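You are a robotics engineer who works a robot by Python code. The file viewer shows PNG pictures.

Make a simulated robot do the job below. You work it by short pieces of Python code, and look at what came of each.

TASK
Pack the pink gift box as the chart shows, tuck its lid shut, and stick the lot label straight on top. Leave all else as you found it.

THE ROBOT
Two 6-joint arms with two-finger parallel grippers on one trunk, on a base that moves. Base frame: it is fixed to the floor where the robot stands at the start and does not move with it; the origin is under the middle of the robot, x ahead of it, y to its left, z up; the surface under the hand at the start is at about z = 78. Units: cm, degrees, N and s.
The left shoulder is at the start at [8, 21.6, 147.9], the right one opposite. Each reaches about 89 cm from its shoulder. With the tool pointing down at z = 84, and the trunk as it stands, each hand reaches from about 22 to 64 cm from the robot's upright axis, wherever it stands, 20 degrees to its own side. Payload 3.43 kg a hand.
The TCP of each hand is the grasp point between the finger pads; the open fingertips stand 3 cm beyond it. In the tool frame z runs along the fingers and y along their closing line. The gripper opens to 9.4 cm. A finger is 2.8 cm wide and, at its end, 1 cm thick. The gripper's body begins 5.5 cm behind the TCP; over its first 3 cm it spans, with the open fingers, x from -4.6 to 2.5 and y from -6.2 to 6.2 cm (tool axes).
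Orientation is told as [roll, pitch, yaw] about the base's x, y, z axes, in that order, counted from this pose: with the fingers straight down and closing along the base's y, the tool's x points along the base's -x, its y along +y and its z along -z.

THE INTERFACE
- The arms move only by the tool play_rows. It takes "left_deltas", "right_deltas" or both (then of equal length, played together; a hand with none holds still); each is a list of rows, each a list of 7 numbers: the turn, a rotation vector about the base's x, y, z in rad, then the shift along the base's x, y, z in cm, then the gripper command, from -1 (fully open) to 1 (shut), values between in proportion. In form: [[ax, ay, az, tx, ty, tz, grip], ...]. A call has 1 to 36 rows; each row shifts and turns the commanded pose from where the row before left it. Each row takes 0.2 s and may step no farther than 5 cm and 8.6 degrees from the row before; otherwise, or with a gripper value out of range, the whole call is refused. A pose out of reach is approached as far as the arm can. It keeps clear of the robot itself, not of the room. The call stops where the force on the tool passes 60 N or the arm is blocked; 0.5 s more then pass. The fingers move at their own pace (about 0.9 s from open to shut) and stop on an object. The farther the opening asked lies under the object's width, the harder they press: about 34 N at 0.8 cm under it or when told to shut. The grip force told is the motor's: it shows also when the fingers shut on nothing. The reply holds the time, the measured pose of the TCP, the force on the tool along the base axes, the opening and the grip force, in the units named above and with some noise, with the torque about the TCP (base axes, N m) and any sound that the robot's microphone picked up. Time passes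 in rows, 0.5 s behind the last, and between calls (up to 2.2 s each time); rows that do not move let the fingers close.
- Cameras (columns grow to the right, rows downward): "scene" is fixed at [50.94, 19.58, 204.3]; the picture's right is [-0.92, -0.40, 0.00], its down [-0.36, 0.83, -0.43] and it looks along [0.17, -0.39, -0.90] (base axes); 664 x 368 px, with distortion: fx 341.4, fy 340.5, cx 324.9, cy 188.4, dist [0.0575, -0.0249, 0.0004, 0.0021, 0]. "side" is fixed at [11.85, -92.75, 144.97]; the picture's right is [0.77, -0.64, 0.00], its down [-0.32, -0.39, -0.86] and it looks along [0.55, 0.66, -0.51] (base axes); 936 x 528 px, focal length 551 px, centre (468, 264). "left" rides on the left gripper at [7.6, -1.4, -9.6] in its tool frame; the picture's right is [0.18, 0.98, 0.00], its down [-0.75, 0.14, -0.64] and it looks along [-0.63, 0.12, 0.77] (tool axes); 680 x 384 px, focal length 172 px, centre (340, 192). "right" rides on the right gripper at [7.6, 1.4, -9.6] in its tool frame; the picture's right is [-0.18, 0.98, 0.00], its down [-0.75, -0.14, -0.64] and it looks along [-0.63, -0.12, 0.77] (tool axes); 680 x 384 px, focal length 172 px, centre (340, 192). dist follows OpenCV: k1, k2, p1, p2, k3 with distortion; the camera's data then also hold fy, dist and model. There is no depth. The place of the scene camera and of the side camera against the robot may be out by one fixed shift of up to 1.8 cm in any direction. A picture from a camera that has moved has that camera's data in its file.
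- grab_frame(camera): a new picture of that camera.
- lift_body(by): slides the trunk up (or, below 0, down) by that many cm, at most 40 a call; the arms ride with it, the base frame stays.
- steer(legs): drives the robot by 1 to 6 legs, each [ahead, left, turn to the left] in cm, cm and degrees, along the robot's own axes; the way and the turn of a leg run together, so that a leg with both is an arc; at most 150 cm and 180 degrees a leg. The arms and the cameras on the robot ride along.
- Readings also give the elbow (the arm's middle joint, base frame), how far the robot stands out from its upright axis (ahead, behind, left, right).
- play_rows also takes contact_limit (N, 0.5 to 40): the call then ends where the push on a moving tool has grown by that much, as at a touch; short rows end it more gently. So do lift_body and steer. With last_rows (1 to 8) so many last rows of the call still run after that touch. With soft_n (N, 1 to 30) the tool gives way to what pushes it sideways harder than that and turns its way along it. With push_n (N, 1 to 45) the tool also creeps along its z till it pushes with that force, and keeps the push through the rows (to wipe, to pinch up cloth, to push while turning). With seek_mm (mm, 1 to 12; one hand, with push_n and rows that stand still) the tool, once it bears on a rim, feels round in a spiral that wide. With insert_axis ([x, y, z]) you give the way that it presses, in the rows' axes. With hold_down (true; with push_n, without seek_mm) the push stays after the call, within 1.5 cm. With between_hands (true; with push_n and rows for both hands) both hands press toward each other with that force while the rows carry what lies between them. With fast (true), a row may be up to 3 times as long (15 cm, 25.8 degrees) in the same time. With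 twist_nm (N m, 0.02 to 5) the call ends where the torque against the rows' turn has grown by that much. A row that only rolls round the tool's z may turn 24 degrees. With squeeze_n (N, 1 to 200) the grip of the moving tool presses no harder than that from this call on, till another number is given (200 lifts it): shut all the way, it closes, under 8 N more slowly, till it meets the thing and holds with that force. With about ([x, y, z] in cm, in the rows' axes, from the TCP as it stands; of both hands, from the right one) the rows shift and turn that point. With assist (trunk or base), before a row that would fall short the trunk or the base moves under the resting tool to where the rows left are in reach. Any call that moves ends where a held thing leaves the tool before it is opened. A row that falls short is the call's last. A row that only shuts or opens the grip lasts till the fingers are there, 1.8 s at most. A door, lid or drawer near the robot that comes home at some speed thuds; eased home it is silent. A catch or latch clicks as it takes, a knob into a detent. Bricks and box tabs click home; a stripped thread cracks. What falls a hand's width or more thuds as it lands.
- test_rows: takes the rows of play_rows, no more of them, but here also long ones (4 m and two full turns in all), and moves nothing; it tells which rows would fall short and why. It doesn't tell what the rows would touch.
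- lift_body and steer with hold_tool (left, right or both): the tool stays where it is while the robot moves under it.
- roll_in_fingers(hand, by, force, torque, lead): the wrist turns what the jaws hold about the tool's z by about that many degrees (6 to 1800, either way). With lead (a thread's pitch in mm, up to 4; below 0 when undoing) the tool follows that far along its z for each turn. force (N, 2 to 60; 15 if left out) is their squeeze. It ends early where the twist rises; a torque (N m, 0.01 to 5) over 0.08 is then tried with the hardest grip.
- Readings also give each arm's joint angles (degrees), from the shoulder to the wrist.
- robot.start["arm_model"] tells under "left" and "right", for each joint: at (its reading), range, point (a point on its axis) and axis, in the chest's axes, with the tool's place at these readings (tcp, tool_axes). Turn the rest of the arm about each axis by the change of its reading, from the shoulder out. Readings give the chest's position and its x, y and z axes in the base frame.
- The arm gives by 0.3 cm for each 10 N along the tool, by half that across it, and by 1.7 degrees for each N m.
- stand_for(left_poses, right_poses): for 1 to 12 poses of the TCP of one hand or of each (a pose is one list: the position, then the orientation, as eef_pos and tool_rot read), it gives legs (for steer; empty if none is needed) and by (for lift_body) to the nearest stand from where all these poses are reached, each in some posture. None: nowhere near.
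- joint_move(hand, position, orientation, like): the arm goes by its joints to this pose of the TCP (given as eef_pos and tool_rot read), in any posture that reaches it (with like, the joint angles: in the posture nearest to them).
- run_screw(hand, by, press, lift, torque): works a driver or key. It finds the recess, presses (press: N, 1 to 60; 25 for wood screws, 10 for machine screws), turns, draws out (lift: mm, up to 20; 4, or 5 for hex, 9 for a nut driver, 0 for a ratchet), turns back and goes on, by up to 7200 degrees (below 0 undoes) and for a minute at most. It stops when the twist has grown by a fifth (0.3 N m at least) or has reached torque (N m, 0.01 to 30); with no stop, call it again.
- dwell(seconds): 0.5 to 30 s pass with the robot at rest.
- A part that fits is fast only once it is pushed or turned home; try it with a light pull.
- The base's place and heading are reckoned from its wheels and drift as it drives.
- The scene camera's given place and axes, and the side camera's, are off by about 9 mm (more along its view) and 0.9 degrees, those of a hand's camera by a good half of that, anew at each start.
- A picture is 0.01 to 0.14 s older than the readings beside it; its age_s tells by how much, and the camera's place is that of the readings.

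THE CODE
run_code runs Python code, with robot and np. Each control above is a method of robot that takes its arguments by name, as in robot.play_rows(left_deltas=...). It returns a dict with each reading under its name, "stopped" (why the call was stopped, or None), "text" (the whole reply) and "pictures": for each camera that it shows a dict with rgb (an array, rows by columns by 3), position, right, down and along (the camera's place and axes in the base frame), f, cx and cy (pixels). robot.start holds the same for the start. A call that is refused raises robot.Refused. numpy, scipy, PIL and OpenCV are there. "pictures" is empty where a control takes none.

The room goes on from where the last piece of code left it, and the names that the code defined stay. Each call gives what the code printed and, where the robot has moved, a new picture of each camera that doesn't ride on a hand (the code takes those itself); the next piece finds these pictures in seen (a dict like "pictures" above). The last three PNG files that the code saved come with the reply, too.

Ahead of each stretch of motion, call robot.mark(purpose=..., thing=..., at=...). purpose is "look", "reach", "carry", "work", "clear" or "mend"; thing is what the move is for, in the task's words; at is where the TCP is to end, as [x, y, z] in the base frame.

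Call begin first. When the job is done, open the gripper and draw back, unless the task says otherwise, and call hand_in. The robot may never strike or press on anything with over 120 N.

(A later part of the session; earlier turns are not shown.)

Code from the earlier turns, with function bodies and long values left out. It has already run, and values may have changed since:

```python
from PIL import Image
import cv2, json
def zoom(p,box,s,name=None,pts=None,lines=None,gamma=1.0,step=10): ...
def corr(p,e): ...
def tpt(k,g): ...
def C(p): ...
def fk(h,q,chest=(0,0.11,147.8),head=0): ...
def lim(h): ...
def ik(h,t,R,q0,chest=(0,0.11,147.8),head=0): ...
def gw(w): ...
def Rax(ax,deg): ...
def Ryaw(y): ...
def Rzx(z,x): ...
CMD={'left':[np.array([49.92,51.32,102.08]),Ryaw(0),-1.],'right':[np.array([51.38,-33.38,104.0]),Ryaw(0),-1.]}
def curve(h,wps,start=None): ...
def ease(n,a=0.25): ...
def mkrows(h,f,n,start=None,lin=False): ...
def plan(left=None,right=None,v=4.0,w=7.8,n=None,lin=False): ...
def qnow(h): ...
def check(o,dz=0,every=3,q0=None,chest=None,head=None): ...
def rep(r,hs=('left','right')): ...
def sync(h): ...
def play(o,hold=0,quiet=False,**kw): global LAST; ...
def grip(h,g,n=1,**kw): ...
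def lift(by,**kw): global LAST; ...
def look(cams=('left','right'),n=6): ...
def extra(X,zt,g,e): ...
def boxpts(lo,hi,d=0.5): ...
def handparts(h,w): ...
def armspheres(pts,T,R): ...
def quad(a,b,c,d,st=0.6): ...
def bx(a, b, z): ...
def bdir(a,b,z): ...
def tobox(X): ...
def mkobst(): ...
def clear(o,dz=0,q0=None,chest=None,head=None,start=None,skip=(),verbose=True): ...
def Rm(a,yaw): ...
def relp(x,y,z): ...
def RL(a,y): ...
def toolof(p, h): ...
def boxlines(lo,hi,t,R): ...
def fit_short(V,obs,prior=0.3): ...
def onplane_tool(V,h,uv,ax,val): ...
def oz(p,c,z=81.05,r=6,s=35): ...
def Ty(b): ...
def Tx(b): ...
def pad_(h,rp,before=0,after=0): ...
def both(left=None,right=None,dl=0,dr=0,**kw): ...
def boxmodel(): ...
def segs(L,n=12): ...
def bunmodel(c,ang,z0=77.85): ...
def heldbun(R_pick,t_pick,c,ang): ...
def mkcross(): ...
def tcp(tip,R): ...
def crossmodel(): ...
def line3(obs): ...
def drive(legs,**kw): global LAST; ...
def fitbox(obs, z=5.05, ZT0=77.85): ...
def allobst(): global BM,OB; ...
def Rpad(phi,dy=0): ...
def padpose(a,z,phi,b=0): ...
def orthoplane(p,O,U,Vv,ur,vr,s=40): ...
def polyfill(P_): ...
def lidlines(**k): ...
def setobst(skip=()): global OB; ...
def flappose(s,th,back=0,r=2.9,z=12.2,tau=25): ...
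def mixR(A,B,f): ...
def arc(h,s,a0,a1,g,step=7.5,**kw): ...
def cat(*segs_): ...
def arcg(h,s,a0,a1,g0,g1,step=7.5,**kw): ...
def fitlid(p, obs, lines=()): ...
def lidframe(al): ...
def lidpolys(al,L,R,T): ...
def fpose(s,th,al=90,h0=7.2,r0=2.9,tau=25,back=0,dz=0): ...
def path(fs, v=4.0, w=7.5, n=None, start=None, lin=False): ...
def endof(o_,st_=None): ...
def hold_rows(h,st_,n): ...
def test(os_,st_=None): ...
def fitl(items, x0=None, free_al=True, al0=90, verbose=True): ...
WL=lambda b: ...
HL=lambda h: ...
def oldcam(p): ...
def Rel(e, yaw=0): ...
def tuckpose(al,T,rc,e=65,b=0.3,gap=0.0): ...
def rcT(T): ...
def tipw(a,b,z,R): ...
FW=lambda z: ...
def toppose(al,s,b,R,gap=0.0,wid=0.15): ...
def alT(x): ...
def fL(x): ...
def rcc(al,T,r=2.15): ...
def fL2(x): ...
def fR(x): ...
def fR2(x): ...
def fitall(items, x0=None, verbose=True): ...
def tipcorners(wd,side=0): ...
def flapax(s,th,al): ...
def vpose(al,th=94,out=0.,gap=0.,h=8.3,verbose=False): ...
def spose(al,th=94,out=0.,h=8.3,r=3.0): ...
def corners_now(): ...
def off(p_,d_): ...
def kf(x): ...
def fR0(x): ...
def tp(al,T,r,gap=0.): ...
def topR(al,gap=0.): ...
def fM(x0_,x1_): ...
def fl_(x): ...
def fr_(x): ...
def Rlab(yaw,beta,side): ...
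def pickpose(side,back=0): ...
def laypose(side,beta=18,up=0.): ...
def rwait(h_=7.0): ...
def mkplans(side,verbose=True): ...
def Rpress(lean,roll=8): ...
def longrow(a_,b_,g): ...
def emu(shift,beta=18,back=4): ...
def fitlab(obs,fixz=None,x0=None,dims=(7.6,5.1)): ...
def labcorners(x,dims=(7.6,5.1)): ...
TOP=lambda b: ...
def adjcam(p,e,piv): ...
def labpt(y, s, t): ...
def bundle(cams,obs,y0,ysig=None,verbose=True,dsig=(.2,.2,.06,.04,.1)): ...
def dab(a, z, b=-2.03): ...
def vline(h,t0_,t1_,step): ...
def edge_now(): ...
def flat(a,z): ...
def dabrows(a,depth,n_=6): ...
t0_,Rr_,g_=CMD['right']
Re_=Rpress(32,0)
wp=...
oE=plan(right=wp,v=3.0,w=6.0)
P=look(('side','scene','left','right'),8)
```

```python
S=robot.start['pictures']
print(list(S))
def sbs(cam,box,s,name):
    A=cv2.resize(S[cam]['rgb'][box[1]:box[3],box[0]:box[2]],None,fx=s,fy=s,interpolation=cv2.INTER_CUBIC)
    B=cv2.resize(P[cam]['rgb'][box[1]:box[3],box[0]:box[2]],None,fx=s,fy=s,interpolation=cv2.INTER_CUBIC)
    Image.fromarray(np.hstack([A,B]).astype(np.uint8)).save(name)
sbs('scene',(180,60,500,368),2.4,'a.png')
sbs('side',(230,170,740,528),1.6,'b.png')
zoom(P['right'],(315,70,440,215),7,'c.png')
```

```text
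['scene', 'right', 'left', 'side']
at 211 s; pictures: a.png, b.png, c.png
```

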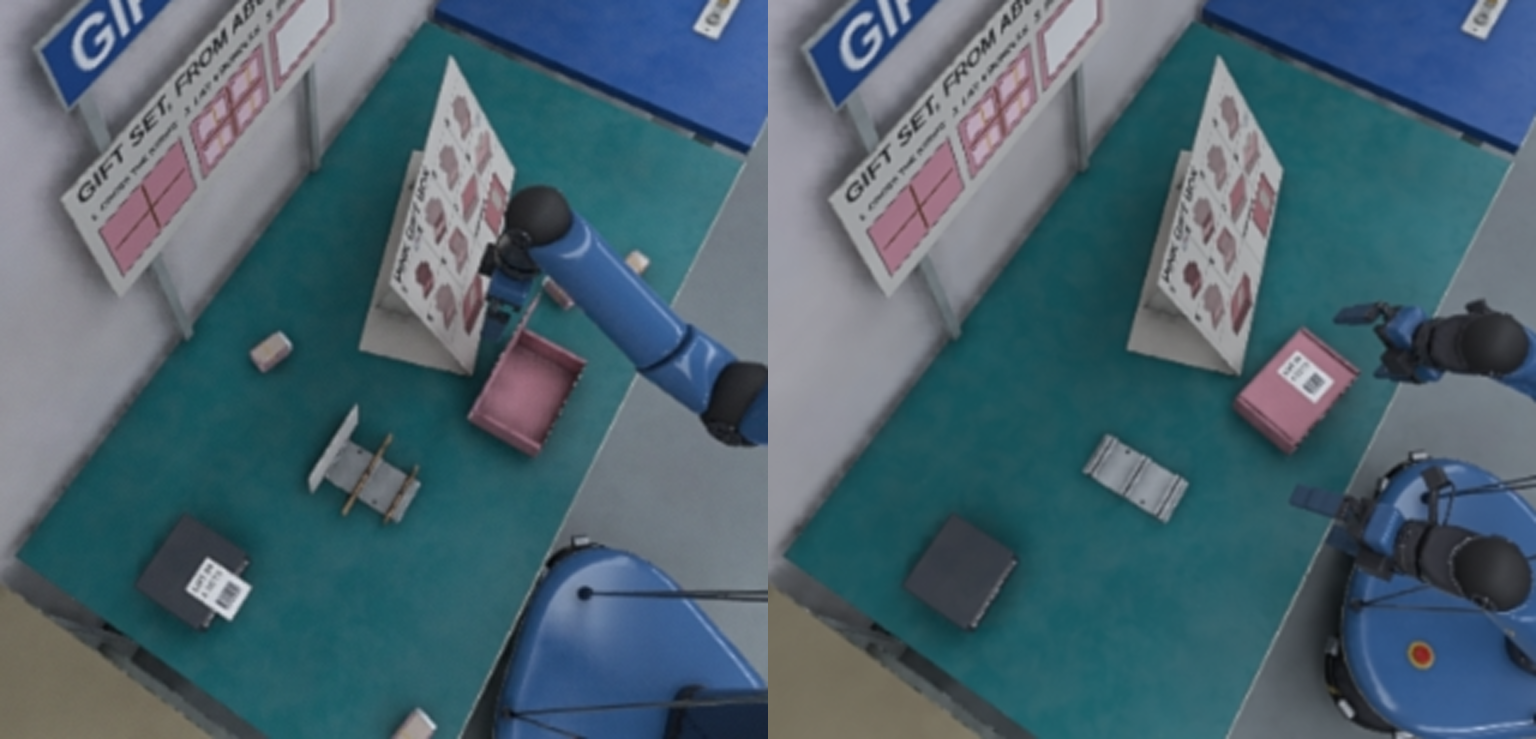

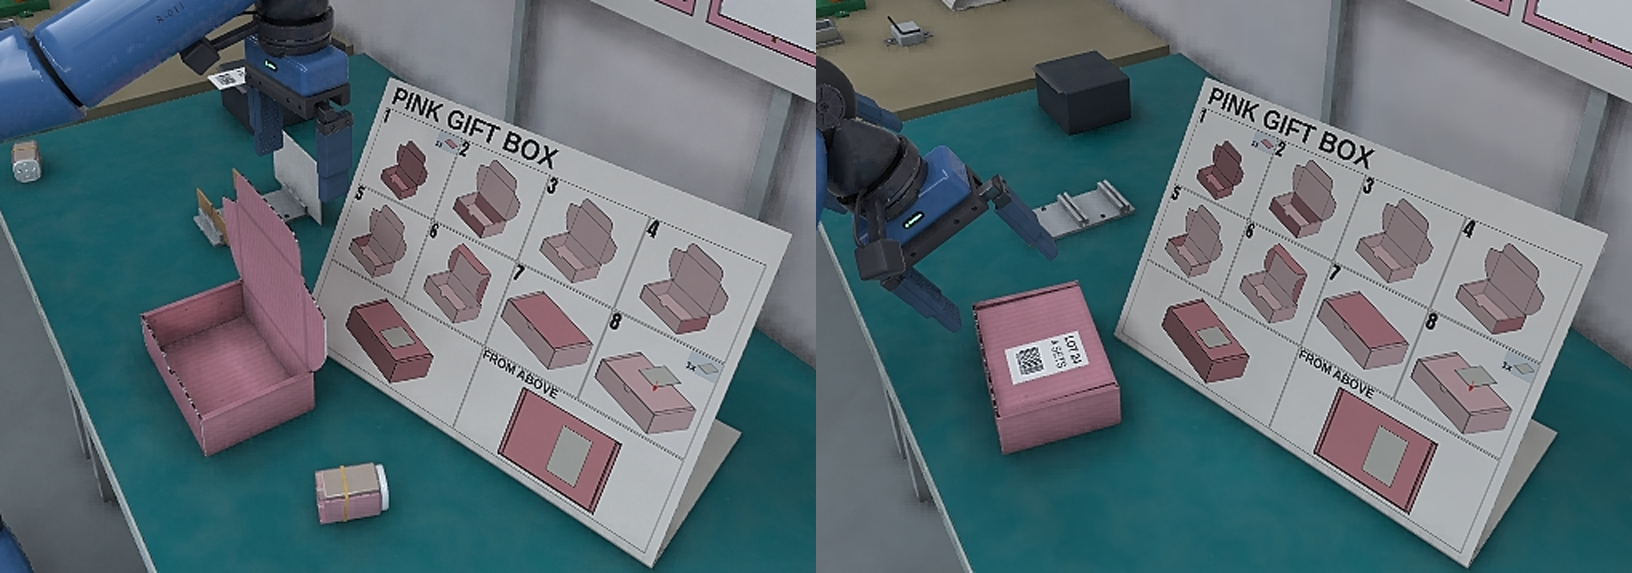

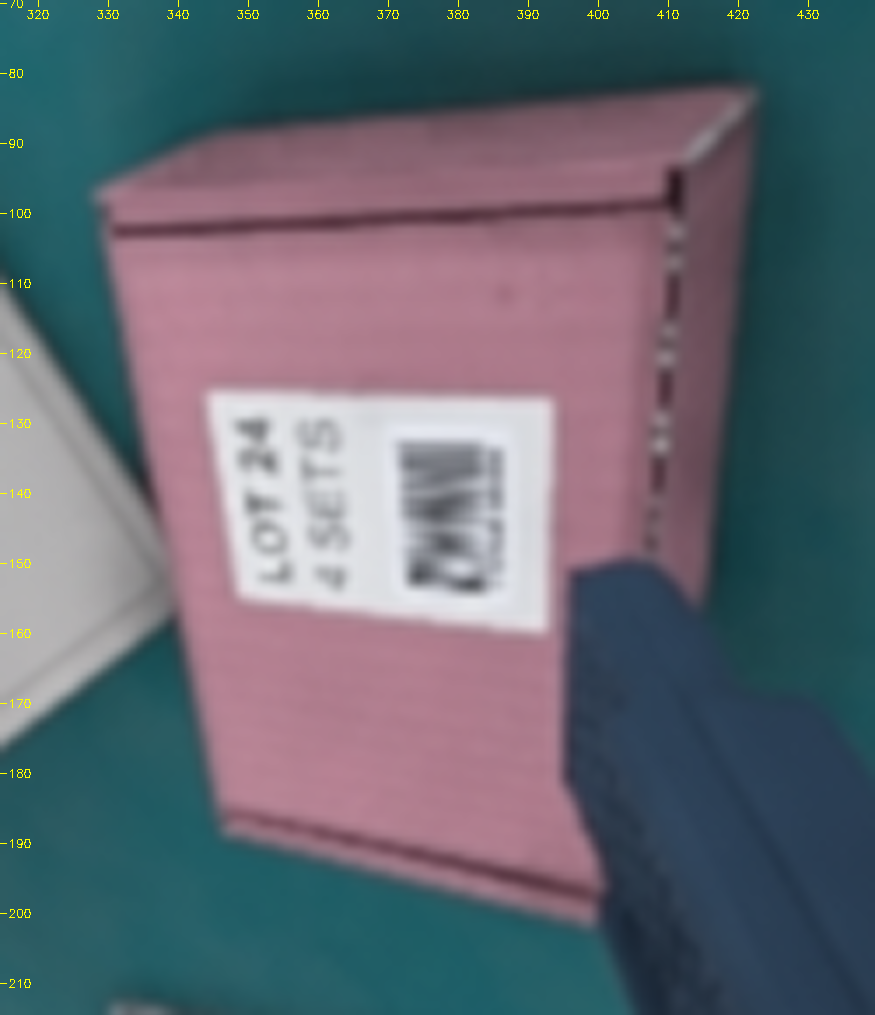

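Request:
hand_in()

```text
Handed in.
```

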